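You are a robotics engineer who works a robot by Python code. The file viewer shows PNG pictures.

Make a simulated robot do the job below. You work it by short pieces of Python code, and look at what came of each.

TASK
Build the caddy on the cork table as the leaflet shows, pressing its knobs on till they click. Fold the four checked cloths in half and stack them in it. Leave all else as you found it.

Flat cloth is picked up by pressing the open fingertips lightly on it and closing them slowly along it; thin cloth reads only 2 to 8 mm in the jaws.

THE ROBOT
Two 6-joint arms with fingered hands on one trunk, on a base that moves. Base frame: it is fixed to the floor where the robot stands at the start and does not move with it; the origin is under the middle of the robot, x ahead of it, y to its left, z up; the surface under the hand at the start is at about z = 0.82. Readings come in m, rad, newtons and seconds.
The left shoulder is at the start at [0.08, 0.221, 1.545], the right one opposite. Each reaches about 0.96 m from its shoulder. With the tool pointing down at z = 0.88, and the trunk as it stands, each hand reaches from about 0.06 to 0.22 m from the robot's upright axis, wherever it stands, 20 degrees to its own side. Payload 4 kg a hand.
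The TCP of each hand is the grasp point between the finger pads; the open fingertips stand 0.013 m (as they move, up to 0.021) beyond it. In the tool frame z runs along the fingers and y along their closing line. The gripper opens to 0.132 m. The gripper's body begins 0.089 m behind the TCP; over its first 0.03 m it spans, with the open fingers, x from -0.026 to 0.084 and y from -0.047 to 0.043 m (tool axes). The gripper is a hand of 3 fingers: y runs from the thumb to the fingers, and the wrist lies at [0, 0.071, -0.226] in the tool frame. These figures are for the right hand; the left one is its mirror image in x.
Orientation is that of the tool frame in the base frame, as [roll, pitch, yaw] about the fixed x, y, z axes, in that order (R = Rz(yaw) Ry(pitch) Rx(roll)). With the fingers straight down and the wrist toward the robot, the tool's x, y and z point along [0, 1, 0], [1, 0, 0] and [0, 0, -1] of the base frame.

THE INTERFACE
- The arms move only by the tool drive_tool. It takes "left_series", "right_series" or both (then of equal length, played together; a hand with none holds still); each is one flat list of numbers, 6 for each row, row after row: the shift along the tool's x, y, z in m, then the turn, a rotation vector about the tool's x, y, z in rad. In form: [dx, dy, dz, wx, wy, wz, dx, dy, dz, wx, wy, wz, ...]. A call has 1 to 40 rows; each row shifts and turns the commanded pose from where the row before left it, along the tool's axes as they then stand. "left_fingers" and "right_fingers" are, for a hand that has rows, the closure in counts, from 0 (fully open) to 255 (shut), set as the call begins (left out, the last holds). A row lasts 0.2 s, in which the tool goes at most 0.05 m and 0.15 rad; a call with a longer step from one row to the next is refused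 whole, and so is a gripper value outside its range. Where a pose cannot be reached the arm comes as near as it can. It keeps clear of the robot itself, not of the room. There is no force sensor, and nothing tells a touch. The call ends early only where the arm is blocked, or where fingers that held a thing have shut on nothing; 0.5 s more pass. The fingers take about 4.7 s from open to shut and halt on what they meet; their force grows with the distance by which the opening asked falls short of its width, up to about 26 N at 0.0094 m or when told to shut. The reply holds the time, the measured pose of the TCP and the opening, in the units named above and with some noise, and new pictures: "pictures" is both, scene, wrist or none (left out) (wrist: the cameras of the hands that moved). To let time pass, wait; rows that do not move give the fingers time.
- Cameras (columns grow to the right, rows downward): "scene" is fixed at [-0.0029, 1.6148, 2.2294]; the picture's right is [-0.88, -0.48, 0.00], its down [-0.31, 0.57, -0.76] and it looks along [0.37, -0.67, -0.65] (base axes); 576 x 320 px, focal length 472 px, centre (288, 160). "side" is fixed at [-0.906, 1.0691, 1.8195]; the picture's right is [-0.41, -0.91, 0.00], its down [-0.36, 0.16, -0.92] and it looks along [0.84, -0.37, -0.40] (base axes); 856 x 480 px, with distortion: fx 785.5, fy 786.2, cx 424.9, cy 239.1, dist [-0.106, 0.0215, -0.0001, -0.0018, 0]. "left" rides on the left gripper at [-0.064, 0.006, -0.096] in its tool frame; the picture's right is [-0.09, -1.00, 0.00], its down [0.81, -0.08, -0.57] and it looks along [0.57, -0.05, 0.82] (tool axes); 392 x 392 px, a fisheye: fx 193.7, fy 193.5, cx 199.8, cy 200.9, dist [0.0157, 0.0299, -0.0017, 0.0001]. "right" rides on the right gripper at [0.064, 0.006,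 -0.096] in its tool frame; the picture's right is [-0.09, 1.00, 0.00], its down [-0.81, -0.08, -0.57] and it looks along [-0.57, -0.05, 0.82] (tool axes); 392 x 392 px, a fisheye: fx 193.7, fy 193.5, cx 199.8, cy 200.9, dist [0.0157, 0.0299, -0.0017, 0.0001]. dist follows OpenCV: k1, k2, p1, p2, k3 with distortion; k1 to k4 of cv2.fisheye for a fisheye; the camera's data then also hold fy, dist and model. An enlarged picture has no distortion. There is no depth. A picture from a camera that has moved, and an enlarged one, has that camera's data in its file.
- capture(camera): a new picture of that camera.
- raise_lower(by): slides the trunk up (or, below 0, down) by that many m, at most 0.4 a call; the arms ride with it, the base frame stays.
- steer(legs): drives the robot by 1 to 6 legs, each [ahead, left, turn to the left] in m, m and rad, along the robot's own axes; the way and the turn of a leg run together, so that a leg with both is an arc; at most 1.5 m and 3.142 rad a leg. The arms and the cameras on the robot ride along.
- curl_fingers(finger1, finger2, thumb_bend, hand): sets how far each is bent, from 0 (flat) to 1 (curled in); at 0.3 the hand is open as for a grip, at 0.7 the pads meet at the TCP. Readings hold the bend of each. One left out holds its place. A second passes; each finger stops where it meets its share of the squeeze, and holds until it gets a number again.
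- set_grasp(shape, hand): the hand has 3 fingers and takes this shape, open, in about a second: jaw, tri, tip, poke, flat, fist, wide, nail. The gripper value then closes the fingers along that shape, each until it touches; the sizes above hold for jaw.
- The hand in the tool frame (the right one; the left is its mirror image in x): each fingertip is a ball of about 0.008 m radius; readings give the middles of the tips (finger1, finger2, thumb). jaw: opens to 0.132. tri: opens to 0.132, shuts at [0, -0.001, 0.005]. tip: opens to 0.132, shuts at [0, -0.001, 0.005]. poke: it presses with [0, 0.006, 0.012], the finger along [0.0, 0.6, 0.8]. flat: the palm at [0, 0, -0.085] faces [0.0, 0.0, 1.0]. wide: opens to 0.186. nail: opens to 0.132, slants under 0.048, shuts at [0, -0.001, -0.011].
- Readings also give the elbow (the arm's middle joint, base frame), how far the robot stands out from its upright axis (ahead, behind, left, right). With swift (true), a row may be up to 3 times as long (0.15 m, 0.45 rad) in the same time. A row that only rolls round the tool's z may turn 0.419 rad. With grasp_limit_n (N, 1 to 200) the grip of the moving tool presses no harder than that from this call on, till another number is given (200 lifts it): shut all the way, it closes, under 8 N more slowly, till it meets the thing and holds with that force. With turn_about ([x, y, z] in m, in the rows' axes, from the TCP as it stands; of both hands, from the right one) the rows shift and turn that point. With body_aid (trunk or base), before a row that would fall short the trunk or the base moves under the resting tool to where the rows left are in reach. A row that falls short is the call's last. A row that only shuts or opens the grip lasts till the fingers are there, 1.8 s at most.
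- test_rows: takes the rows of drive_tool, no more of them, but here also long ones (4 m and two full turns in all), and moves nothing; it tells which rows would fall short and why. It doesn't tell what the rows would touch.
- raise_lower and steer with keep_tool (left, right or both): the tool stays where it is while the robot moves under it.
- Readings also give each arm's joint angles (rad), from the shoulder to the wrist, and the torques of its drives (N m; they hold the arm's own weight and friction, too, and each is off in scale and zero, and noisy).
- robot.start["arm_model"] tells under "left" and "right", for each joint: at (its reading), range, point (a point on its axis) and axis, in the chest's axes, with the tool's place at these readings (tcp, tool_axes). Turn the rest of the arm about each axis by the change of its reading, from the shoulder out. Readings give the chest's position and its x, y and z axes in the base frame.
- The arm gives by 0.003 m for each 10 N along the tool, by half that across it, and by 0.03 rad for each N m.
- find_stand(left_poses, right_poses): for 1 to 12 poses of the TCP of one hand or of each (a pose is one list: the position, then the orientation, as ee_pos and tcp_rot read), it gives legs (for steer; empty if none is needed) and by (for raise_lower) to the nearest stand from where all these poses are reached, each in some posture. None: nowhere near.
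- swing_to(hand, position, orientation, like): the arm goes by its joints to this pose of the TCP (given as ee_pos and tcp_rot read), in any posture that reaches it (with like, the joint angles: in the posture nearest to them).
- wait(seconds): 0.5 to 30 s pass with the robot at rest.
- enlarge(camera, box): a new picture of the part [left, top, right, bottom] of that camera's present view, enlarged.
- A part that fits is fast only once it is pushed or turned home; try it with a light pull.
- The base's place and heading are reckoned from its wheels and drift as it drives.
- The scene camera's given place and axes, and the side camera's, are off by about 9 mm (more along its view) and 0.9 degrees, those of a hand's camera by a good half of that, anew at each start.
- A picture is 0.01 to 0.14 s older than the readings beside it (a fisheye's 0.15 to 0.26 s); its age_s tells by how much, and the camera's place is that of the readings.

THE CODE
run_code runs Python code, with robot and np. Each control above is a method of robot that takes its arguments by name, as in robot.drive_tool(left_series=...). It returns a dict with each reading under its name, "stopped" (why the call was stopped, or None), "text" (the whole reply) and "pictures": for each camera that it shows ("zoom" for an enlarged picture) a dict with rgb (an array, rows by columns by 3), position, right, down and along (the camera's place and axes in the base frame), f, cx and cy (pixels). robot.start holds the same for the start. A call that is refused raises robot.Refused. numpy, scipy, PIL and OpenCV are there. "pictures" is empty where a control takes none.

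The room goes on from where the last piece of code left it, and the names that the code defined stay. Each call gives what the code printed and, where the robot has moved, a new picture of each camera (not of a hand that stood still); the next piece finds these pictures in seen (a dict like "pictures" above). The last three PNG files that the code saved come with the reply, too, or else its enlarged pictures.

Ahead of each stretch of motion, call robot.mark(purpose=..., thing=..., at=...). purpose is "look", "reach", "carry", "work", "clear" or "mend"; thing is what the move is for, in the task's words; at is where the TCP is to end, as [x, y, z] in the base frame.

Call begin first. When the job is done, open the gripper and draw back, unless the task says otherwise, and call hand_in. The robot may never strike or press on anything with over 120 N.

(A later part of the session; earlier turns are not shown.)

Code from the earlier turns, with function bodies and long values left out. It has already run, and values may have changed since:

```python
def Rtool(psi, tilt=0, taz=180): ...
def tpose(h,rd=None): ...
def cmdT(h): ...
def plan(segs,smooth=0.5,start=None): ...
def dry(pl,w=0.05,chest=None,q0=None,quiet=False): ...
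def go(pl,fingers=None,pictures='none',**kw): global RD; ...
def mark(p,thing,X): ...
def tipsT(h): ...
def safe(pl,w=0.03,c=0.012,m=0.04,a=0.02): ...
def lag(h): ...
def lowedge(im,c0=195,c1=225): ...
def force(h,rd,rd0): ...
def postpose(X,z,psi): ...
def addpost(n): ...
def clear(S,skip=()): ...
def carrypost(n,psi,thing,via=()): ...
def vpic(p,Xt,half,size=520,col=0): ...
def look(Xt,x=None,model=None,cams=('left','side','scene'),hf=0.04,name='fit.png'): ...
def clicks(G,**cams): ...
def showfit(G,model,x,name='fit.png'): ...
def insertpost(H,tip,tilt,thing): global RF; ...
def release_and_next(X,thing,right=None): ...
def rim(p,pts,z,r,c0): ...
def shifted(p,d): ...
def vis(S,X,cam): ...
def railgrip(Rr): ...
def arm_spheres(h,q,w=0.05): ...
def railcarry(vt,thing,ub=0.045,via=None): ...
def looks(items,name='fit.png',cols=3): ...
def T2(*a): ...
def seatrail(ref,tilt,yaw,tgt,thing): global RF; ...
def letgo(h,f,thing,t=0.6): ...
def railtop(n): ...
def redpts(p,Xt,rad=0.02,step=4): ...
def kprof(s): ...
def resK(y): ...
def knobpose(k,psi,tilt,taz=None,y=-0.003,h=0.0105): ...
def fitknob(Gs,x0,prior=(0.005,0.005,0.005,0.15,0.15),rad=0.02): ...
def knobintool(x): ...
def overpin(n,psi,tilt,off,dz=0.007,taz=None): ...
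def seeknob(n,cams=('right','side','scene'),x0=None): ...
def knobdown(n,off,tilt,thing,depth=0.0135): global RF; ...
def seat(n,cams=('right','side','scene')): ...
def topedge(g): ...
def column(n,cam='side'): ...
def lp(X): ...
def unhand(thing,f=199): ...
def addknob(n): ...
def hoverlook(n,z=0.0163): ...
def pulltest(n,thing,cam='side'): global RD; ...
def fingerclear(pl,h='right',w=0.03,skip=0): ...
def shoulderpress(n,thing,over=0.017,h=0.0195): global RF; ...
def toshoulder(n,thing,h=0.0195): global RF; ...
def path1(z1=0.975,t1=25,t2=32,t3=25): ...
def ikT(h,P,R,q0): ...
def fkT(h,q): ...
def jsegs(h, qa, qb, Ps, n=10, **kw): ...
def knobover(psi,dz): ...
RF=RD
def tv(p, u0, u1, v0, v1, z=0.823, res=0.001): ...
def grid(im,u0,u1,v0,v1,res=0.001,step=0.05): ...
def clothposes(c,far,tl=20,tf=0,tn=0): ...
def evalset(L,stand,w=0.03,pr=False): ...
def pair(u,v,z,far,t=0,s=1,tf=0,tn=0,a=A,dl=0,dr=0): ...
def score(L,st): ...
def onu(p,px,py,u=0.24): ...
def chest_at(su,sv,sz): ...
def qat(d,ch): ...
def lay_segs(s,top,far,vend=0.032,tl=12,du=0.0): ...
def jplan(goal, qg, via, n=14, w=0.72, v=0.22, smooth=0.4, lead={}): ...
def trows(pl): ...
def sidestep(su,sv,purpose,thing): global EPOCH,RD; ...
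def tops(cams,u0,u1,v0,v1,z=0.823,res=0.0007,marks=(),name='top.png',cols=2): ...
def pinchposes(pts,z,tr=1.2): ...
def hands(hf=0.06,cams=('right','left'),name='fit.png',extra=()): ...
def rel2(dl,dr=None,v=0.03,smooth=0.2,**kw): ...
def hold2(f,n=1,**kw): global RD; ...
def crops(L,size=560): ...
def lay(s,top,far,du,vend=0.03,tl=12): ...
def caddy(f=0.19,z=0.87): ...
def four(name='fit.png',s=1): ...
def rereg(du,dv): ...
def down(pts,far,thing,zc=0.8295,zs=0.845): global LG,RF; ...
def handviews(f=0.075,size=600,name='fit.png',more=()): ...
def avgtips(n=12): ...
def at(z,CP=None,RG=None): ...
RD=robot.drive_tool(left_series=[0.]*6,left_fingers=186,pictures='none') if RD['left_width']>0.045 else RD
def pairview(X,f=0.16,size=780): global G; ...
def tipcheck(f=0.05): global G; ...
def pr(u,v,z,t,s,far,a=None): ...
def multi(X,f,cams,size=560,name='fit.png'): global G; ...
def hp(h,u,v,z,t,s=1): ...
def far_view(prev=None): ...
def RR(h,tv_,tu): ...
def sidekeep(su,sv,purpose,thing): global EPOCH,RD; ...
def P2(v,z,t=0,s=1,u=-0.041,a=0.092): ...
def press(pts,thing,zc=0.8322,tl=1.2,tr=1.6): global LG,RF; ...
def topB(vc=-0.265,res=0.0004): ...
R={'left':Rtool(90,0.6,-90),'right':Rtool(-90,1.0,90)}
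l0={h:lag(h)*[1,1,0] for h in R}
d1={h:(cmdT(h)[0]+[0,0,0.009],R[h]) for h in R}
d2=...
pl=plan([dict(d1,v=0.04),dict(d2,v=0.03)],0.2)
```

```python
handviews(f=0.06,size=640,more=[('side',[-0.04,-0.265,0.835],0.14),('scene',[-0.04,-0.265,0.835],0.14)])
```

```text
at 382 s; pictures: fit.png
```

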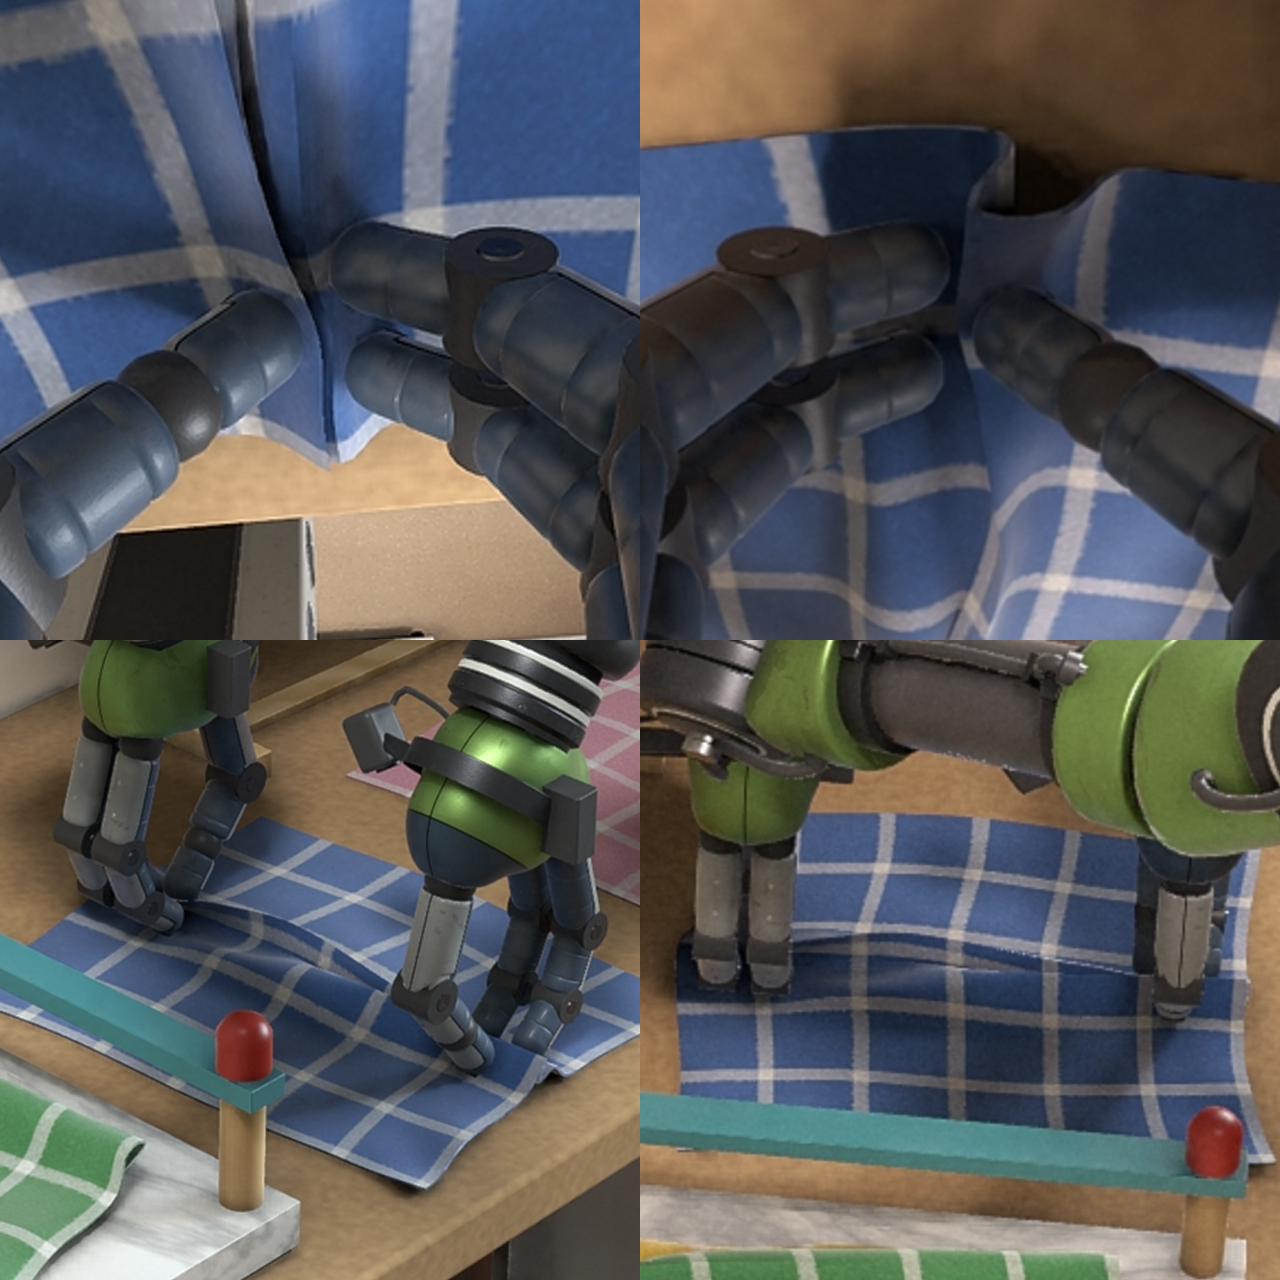

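```python
l0={h:lag(h)*[1,1,0] for h in('left','right')}
def H2(vl,vr,z,t=0,ul=0.052,ur=-0.134):
    return {'left':(np.array([ul,vl,z])-l0['left'],Rtool(90,t-0.6,90)),'right':(np.array([ur,vr,z])-l0['right'],Rtool(-90,t+1.0,90))}
segs=[dict(H2(-0.263,-0.267,0.853,7),v=0.06,w=0.4),dict(H2(-0.225,-0.23,0.858,7),v=0.1),dict(H2(-0.207,-0.214,0.843,0),v=0.07,w=0.4),dict(H2(-0.207,-0.214,0.8326,0),v=0.025)]
pl=plan(segs,0.25)
pd=plan([dict(H2(-0.172,-0.171,0.8326,0),v=0.035)],0.2,start={h:pl[h][-1] for h in pl})
for p in(pl,pd): fingerclear(p,'left',0.022); fingerclear(p,'right',0.022)
dry(pd,0.022)
if safe(pl,0.022):
    mark('mend','blue cloth',pl['right'][-1][0]); go(pl); 
    for h in('left','right'): print(np.round(tipsT(h),4).tolist())
    topB()
```

```text
fingers to caddy (0.045, 'railR', 7)
fingers to caddy (0.043, 'postH4', 7)
fingers to caddy (0.013, 'railR', 8)
fingers to caddy (0.0, 'postH4', 8)
left rows 8 margin (0.8, 'j', 4, 0) clear (0.032, 'railR', 18, 8) err 0 dq 0.02 end [-0.45  0.43  0.94  0.69 -1.13  1.79]
right rows 8 margin (0.57, 'j', 6, 0) clear (0.014, 'postH4', 19, 8) err 0 dq 0.02 end [-0.3  -0.22  1.73  0.66 -1.35  1.77]
between arms (0.048, 21, 22, 3)
left rows 9 margin (0.54, 'j', 4, 0) clear (0.024, 'br1', 40, 0) err 0 dq 0.11 end [-0.5   0.49  0.83  0.69 -1.06  1.82]
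right rows 9 margin (0.45, 'j', 6, 0) clear (0.056, 'postH4', 19, 8) err 0 dq 0.07 end [-0.15 -0.24  1.76  0.68 -1.43  1.65]
between arms (0.048, 21, 22, 3)
left T [ 0.0521 -0.2068  0.8353] off cmd mm [-0.7 -1.4  2.7] deg [-0.22 -0.29 -0.17] w 0.022 tq [0.86, 15.75, -0.41, 4.01, 0.2, 0.05, 0.08]
right T [-0.1341 -0.2133  0.8351] off cmd mm [-1.4 -3.5  2.5] deg [0.28 0.29 0.14] w 0.0224 tq [-0.56, 3.91, -0.26, 4.05, -0.18, 0.65, -0.09]
[[0.0642, -0.1886, 0.8303], [0.0404, -0.1877, 0.8301], [0.0525, -0.2272, 0.8313]]
[[-0.1218, -0.2322, 0.8301], [-0.146, -0.2317, 0.8305], [-0.1345, -0.1935, 0.8308]]
at 384 s; pictures: scene, right, left, side, top.png
```

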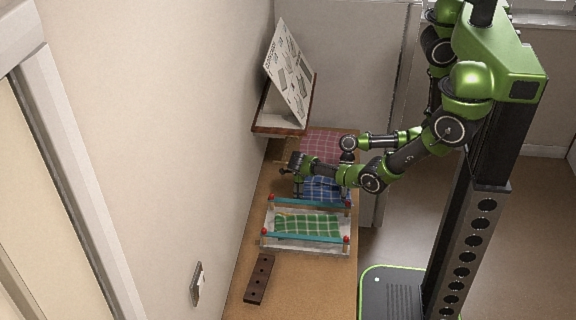

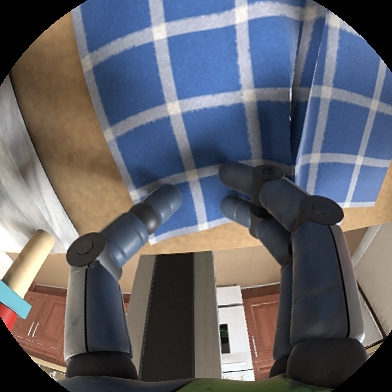

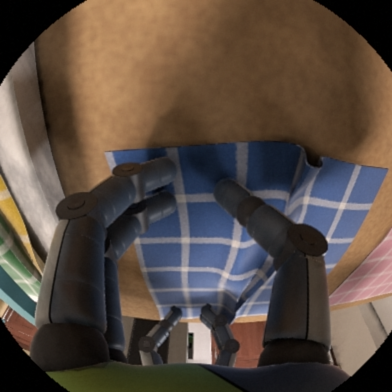

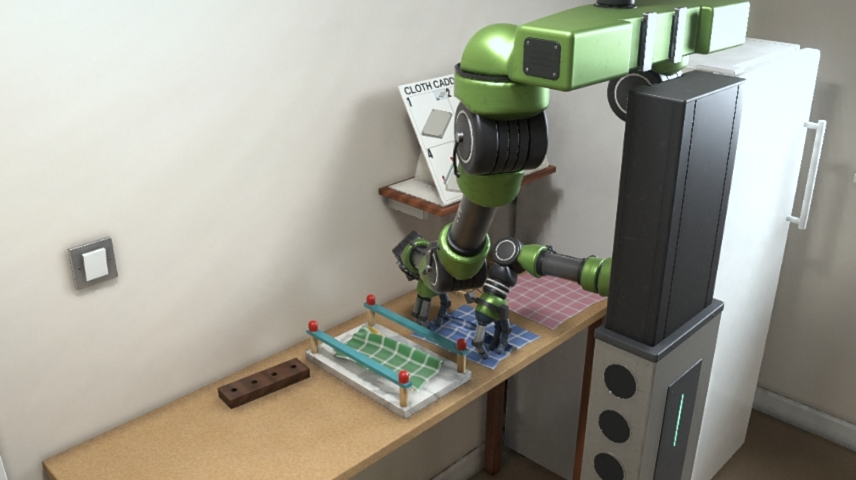

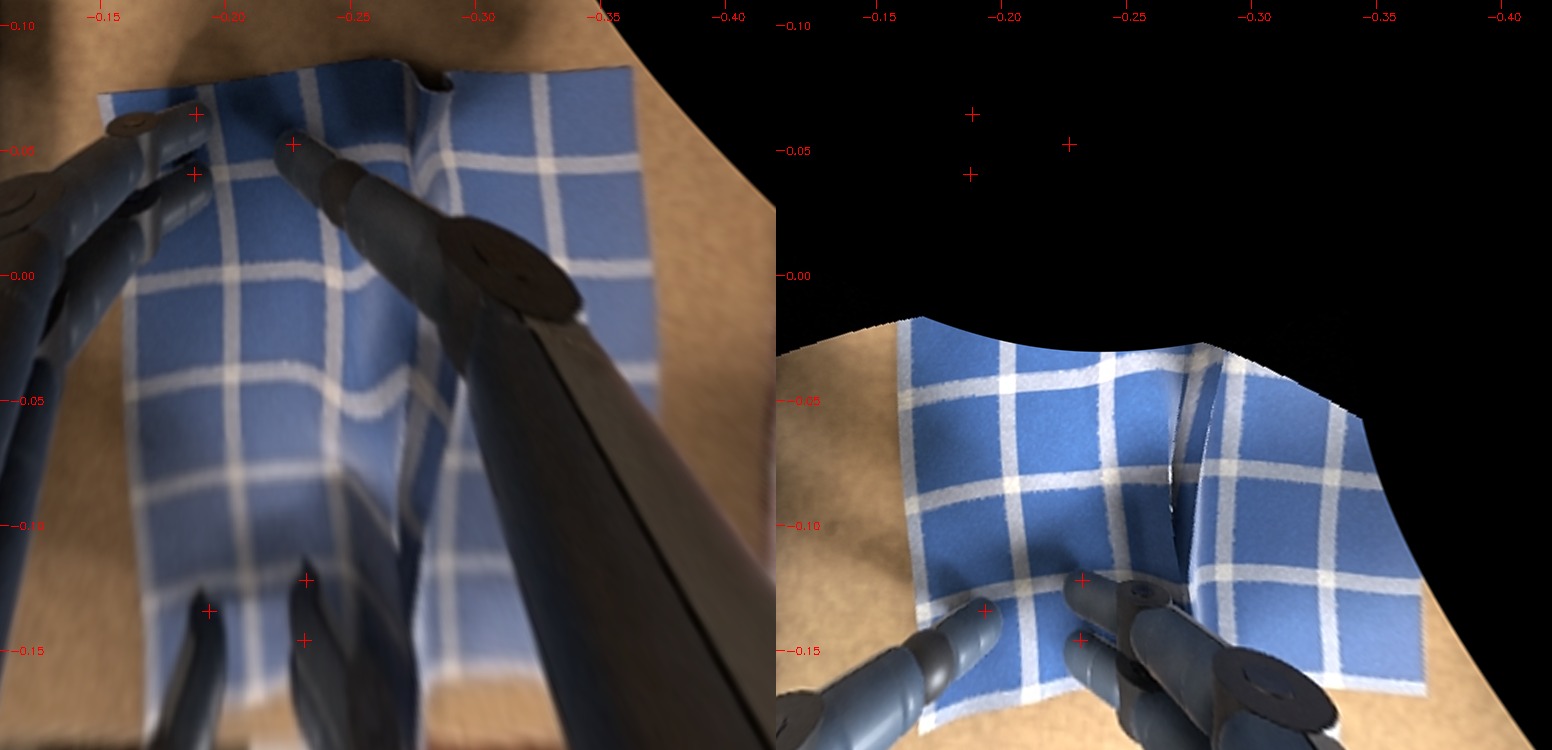

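```python
for tr in(-5,-8,-11):
    d=H2(-0.175,-0.172,0.8326,0,ul=0.061,ur=-0.124); dz=0.019*np.sin(np.radians(-tr))
    d['right']=(d['right'][0]+[0,0,dz*0.8],Rtool(-90,tr+1,90))
    pd=plan([dict(d,v=0.035)],0.2); print(tr); a=fingerclear(pd,'left',0.022); b=fingerclear(pd,'right',0.022)
    if b>=0.008: break
if min(a,b)>=0.008 and safe(pd,0.022):
    mark('mend','blue cloth',pd['right'][-1][0]); go(pd)
    for h in('left','right'): print(np.round(tipsT(h),4).tolist())
    topB()
```

```text
-5
fingers to caddy (0.016, 'railR', 8)
fingers to caddy (0.007, 'railR', 8)
-8
fingers to caddy (0.016, 'railR', 8)
fingers to caddy (0.008, 'railR', 8)
left rows 8 margin (0.79, 'j', 4, 0) clear (0.035, 'railR', 18, 8) err 0 dq 0.01 end [-0.44  0.47  0.87  0.7  -1.11  1.77]
right rows 8 margin (0.57, 'j', 6, 0) clear (0.032, 'postH4', 19, 8) err 0 dq 0.02 end [-0.18 -0.21  1.69  0.82 -1.39  1.63]
between arms (0.049, 21, 22, 0)
left T [ 0.0611 -0.1758  0.8347] off cmd mm [-0.6 -2.4  2.1] deg [ 0.01 -0.11 -0.23] w 0.0218 tq [1.85, 13.99, -0.43, 4.72, -0.52, 0.18, 0.02]
right T [-0.1232 -0.1734  0.8372] off cmd mm [-0.4 -5.6  2.5] deg [-0.49 -0.11 -0.15] w 0.0246 tq [-2.43, 4.68, -0.21, 2.94, 1.0, 0.52, -0.04]
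[[0.0733, -0.1577, 0.8295], [0.0491, -0.1587, 0.8299], [0.0615, -0.1962, 0.8306]]
[[-0.1106, -0.1935, 0.8299], [-0.1349, -0.1909, 0.83], [-0.1227, -0.1522, 0.836]]
at 386 s; pictures: scene, right, left, side, top.png
```

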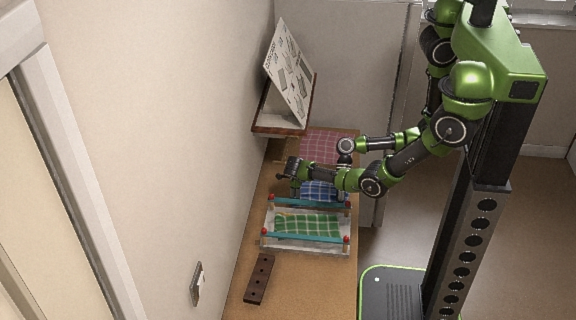

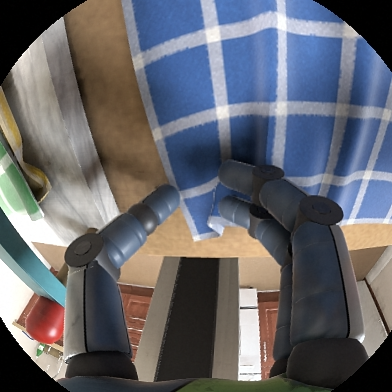

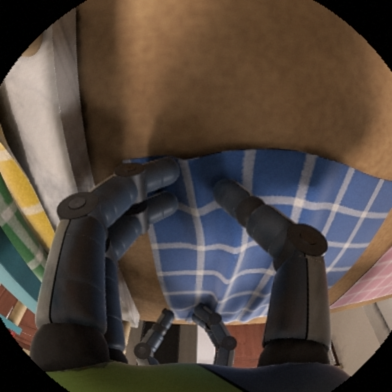

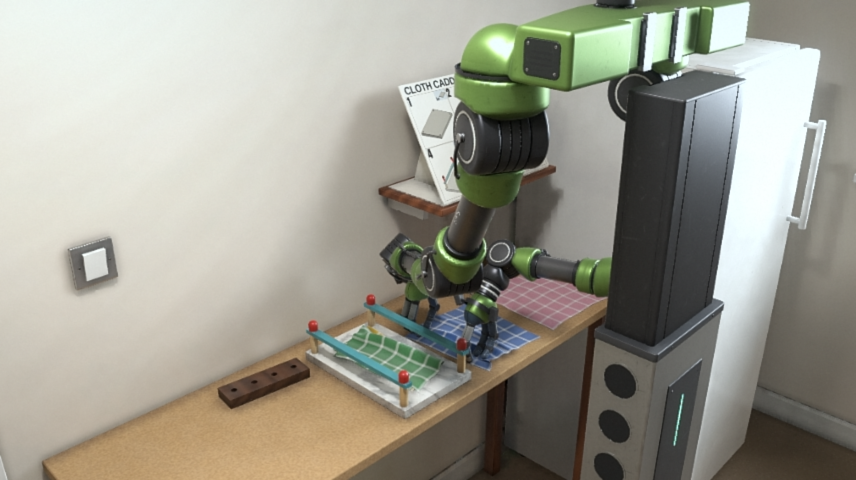

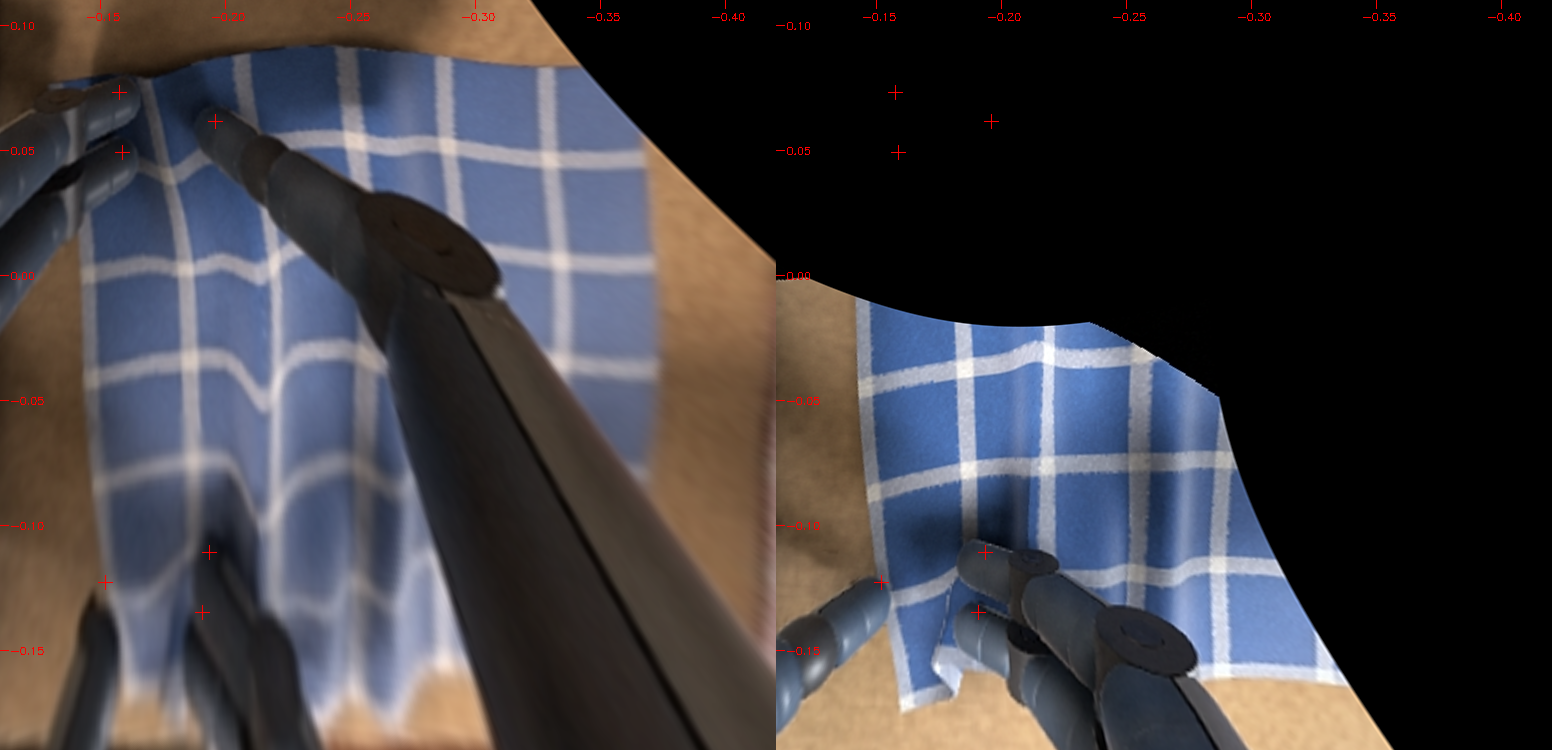

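```python
l0={h:lag(h)*[1,1,0] for h in('left','right')}; l0['right'][1]=-0.004; l0['left'][1]=-0.002
u1=H2(-0.178,-0.178,0.853,0,ul=0.06,ur=-0.124); u1['right']=(u1['right'][0],Rtool(-90,-6,90))
e=H2(-0.247,-0.2515,0.847,0,ul=0.057,ur=-0.128); e['right']=(e['right'][0]+[0,0,0.003],e['right'][1])
segs=[dict(u1,v=0.07),dict(H2(-0.222,-0.23,0.857,2,ul=0.058,ur=-0.127),v=0.1,w=0.4),dict(e,v=0.06,w=0.4)]
pl=plan(segs,0.25); fingerclear(pl,'left',0.022); fingerclear(pl,'right',0.022)
if safe(pl,0.022):
    mark('mend','blue cloth',pl['right'][-1][0]); go(pl); 
    for h in('left','right'): print(np.round(tipsT(h),4).tolist())
    topB(); handviews(f=0.06,size=640,more=[('side',[-0.04,-0.25,0.835],0.14),('scene',[-0.04,-0.25,0.835],0.14)])
```

```text
fingers to caddy (0.014, 'railR', 1)
fingers to caddy (0.008, 'railR', 0)
left rows 8 margin (0.69, 'j', 4, 8) clear (0.017, 'shelf', 41, 8) err 0 dq 0.07 end [-0.56  0.58  0.72  0.69 -1.01  1.85]
right rows 8 margin (0.45, 'j', 6, 8) clear (0.032, 'postH4', 19, 0) err 0 dq 0.06 end [-0.02 -0.24  1.8   0.68 -1.56  1.58]
between arms (0.048, 21, 22, 7)
left T [ 0.0565 -0.2461  0.8467] off cmd mm [-1.1 -1.1 -0.3] deg [ 0.01 -0.   -0.17] w 0.0224 tq [0.92, 19.58, -1.12, 6.15, 0.56, 0.23, -0.01]
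right T [-0.1293 -0.2514  0.8496] off cmd mm [-1.7 -3.9 -0.4] deg [-0.12  0.17  0.03] w 0.0238 tq [-0.85, 5.49, -0.33, 5.34, 0.44, 0.15, 0.09]
[[0.0687, -0.227, 0.8418], [0.0443, -0.2275, 0.8413], [0.0569, -0.2664, 0.8426]]
[[-0.1172, -0.2709, 0.8447], [-0.1412, -0.27, 0.8447], [-0.1289, -0.2306, 0.8456]]
at 389 s; pictures: scene, right, left, side, top.png, fit.png
```

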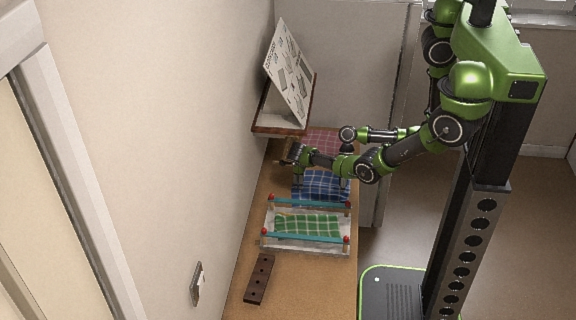

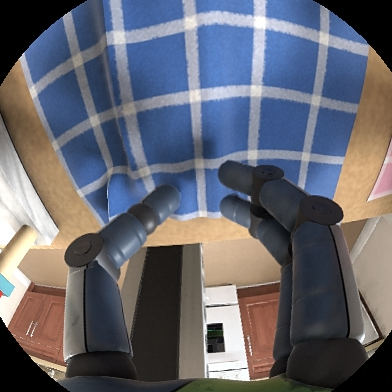

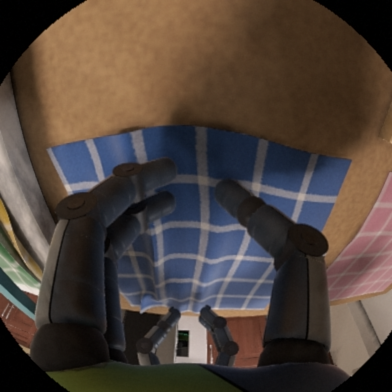

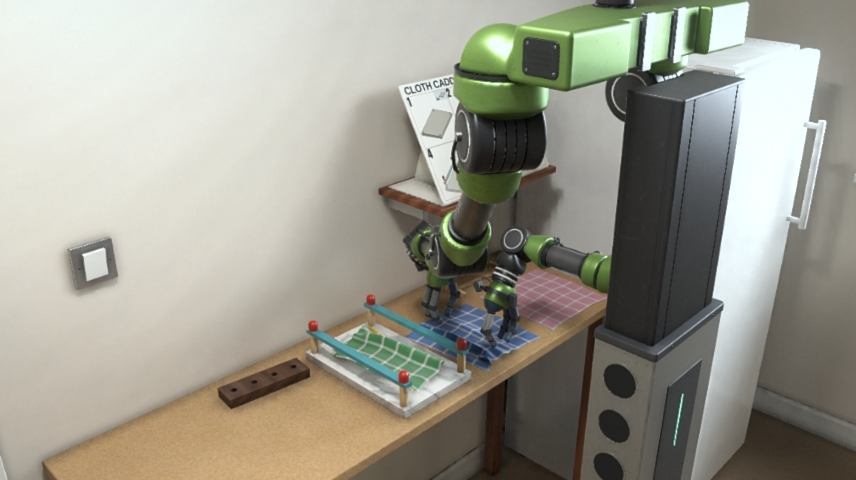

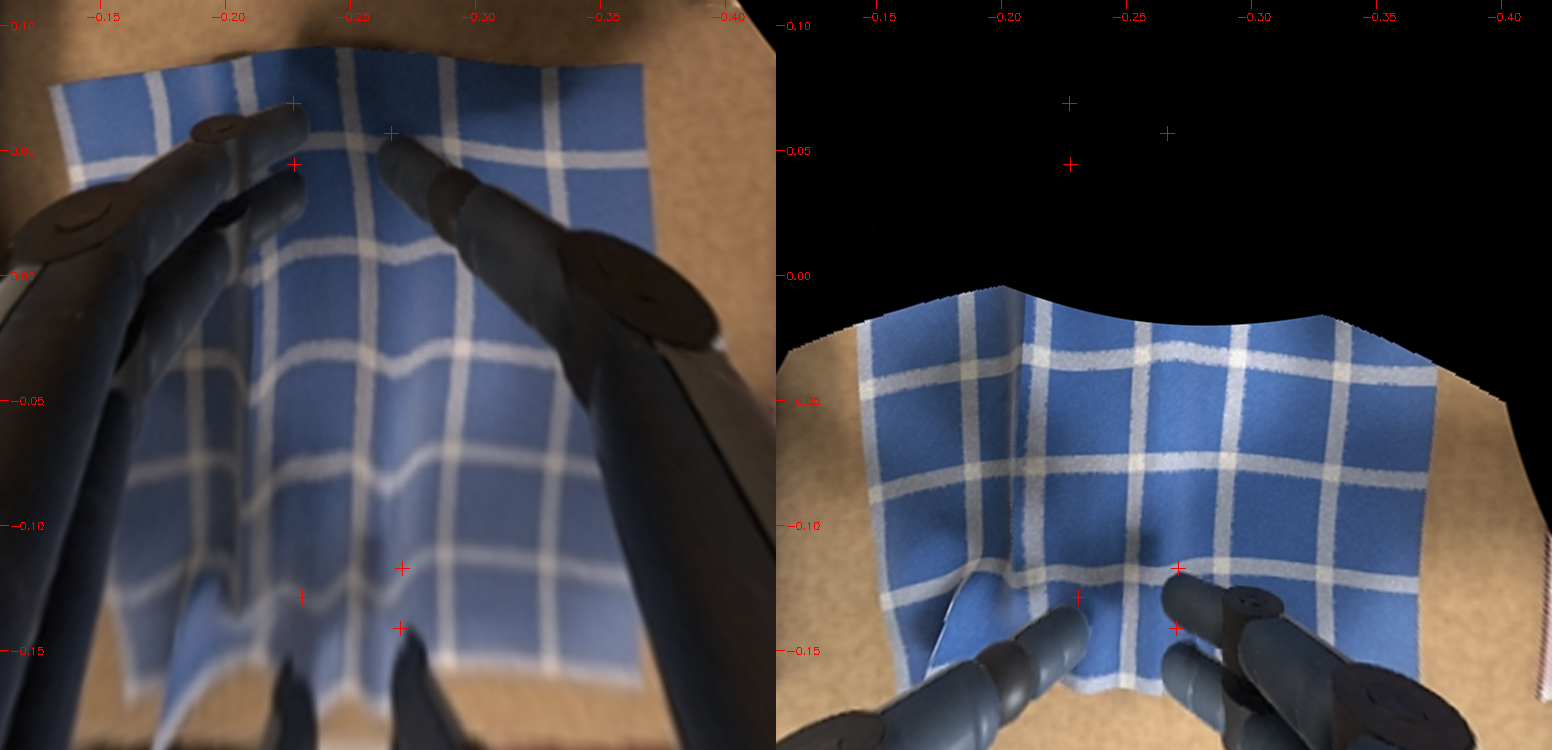

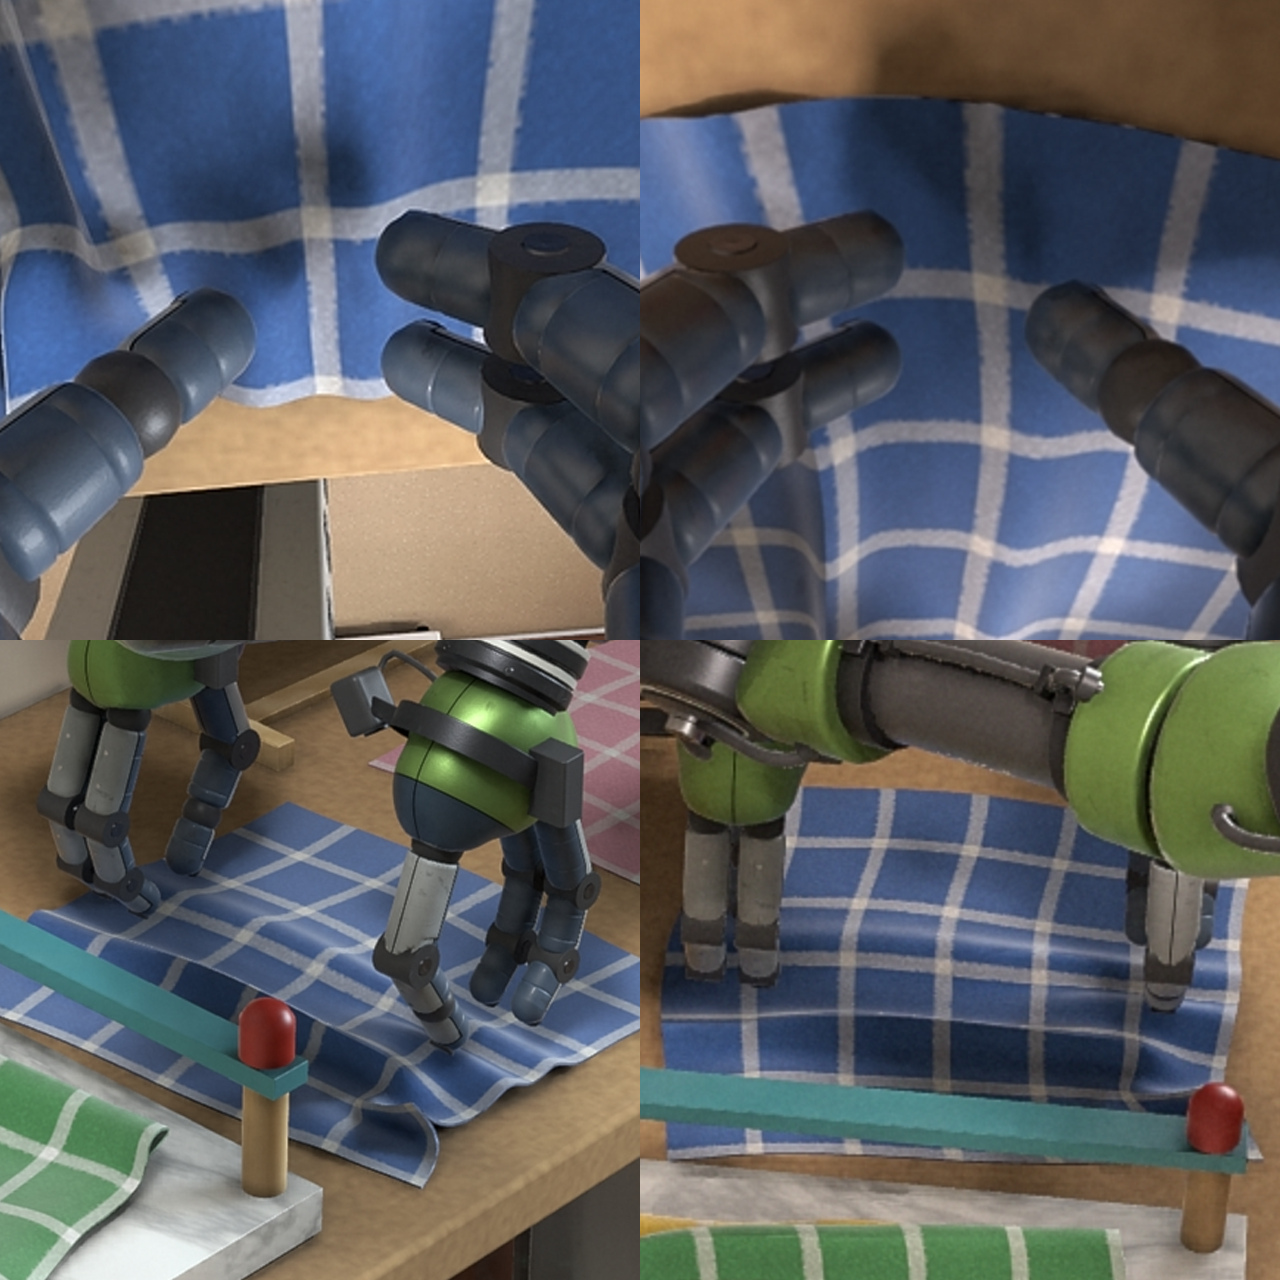

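```python
RF=RD; LG={h:lag(h) for h in('left','right')}
pts={'left':(0.055,-0.2460),'right':(-0.130,-0.2492)}; R={'left':Rtool(90,2.0,-90),'right':Rtool(-90,2.4,90)}
d1,d2=[{h:(np.array([*pts[h],z])-lag(h)*[1,1,1],R[h]) for h in pts} for z in(0.841,0.8318)]
pl=plan([dict(d1,v=0.035),dict(d2,v=0.02)],0.2)
if safe(pl,0.022):
    mark('reach','blue cloth',d2['right'][0]); go(pl,fingers={'left':212,'right':218})
    for h in pts: print(h,'lag change',np.round((lag(h)-LG[h])*1000,1),'tips',np.round(tipsT(h),4).tolist(),'F',force(h,RD,RF))
    topB(res=0.00035)
```

```text
left rows 5 margin (0.58, 'j', 4, 5) clear (0.017, 'shelf', 41, 0) err 0 dq 0.03 end [-0.57  0.62  0.62  0.69 -0.96  1.82]
right rows 5 margin (0.45, 'j', 6, 0) clear (0.088, 'table', 19, 5) err 0 dq 0.02 end [-0.05 -0.24  1.76  0.66 -1.5   1.57]
between arms (0.047, 21, 22, 1)
left T [ 0.0552 -0.246   0.8349] off cmd mm [-0.9 -1.   2.8] deg [-0.08 -0.23 -0.23] w 0.0226 tq [0.48, 17.7, -0.41, 3.89, 0.11, 0.3, -0.01]
right T [-0.1299 -0.2478  0.8341] off cmd mm [-1.6 -2.5  1.9] deg [0.48 0.11 0.02] w 0.0174 tq [-0.11, 3.69, -0.33, 3.69, -0.46, 0.34, 0.03]
left lag change [0.2 0.  3.1] tips [[0.0675, -0.2269, 0.8305], [0.0434, -0.2258, 0.8294], [0.0557, -0.2662, 0.8303]] F [3.2 6.4]
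right lag change [0.1 1.4 2.3] tips [[-0.1184, -0.2609, 0.8303], [-0.1423, -0.262, 0.8312], [-0.1305, -0.2331, 0.8308]] F [6.3 4.8]
at 390 s; pictures: scene, right, left, side, top.png
```

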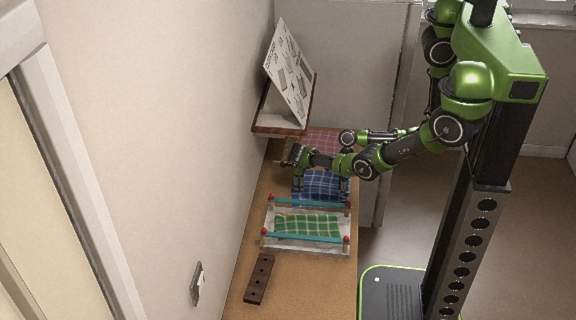

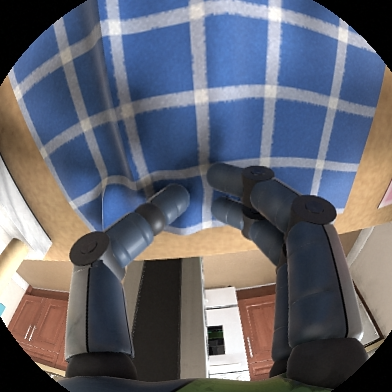

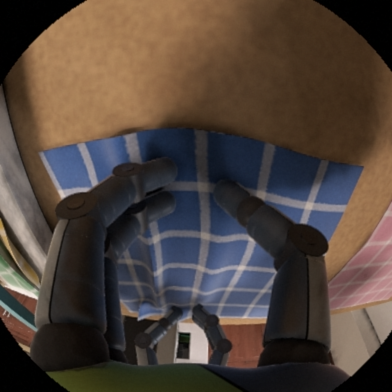

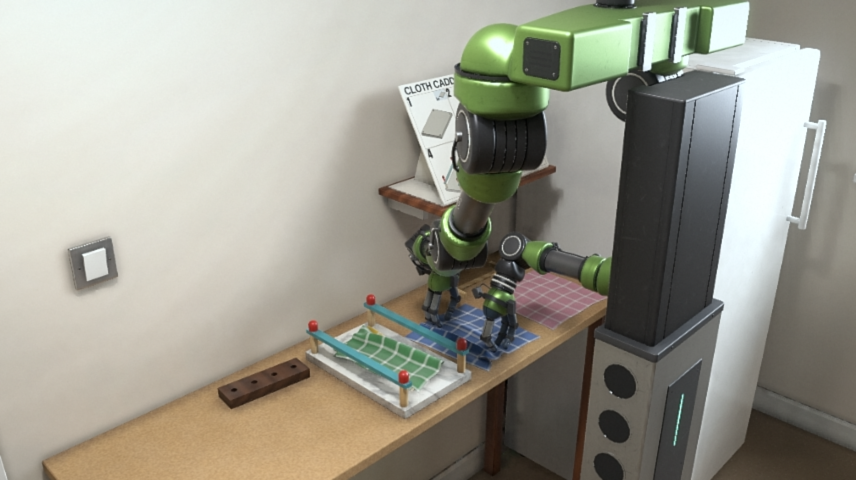

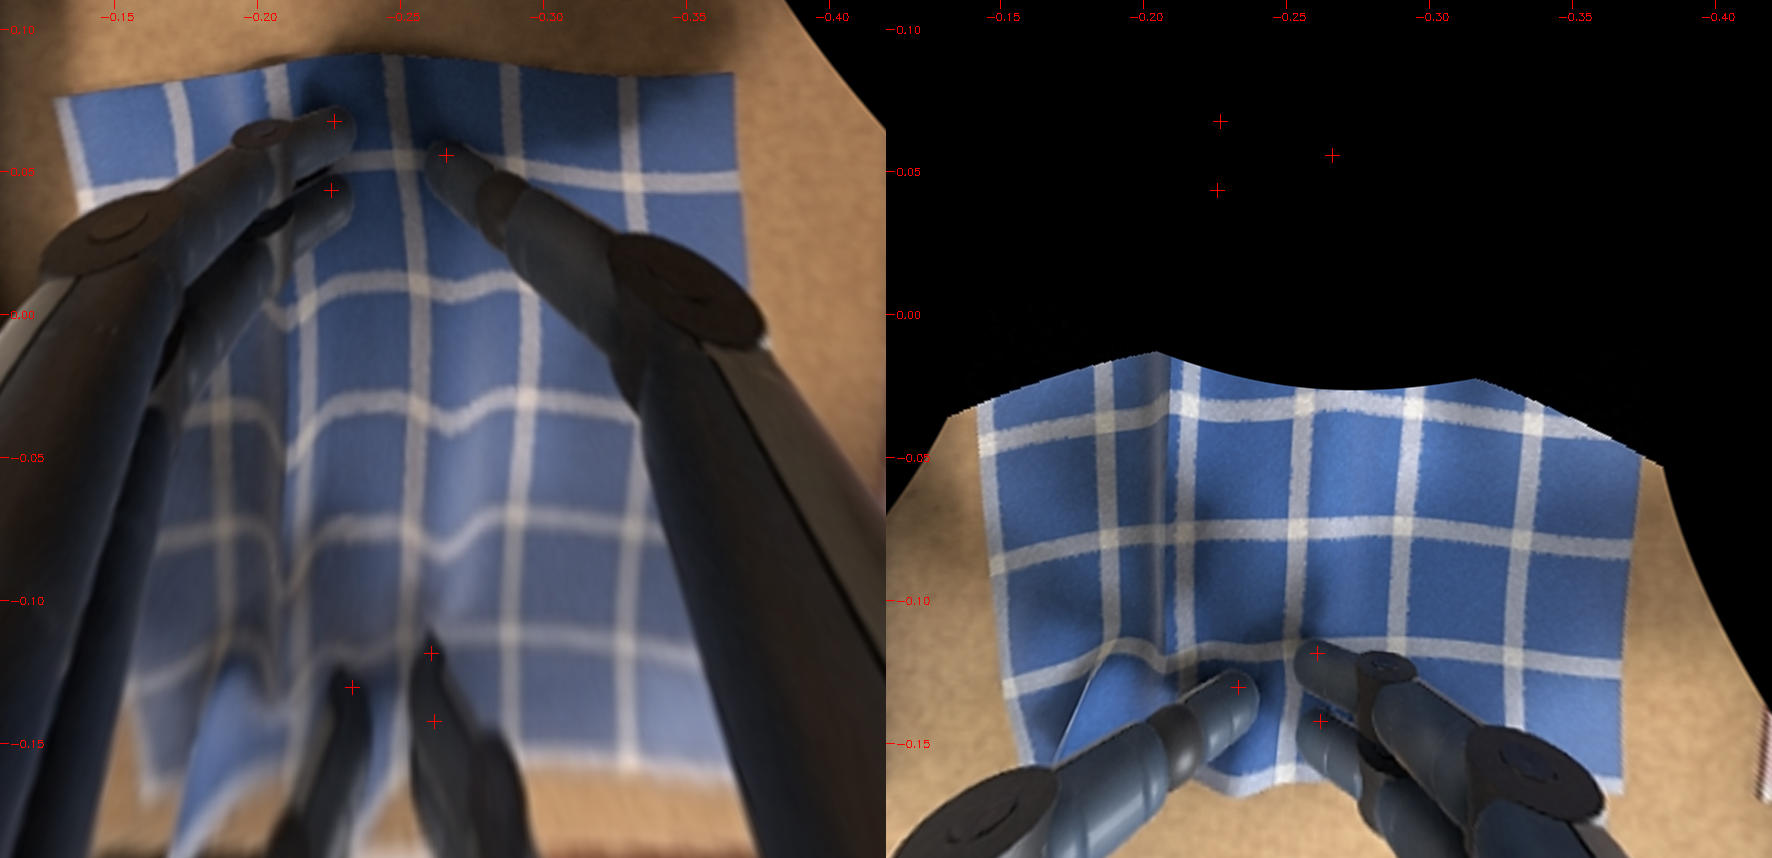

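```python
mark('work','blue cloth',tpose('right')[0]); hold2(255,1,grasp_limit_n=12)
for h in('left','right'): print(np.round(tipsT(h),4).tolist(),force(h,RD,RF))
topB(res=0.00035); handviews(f=0.06,size=640,more=[('side',[-0.04,-0.25,0.835],0.14),('scene',[-0.04,-0.25,0.835],0.14)])
```

```text
left T [ 0.0553 -0.2458  0.8327] off cmd mm [-0.8 -0.8  0.6] deg [-0.02 -0.17 -0.17] w 0.0036 tq [0.73, 18.24, -0.47, 4.73, 0.27, 0.25, 0.02]
right T [-0.1296 -0.2487  0.8327] off cmd mm [-1.3 -3.4  0.5] deg [0.3  0.17 0.02] w 0.0034 tq [-1.07, 3.52, -0.29, 4.19, -0.1, 0.17, 0.16]
[[-0.012, -0.0018, 0.0028], [0.0116, -0.0017, 0.0024], [-0.0001, -0.0106, 0.0006]] [[0.0125, 0.0029, 0.0035], [-0.012, 0.0037, 0.0027], [-0.0002, -0.0048, 0.0009]] 392.8
[[0.0673, -0.2475, 0.8299], [0.0437, -0.2474, 0.8302], [0.0554, -0.2564, 0.8317]] [2.3 4.1]
[[-0.1172, -0.2517, 0.8293], [-0.1416, -0.2525, 0.8302], [-0.1298, -0.2439, 0.8316]] [6.9 3.4]
at 393 s; pictures: scene, right, left, side, top.png, fit.png
```

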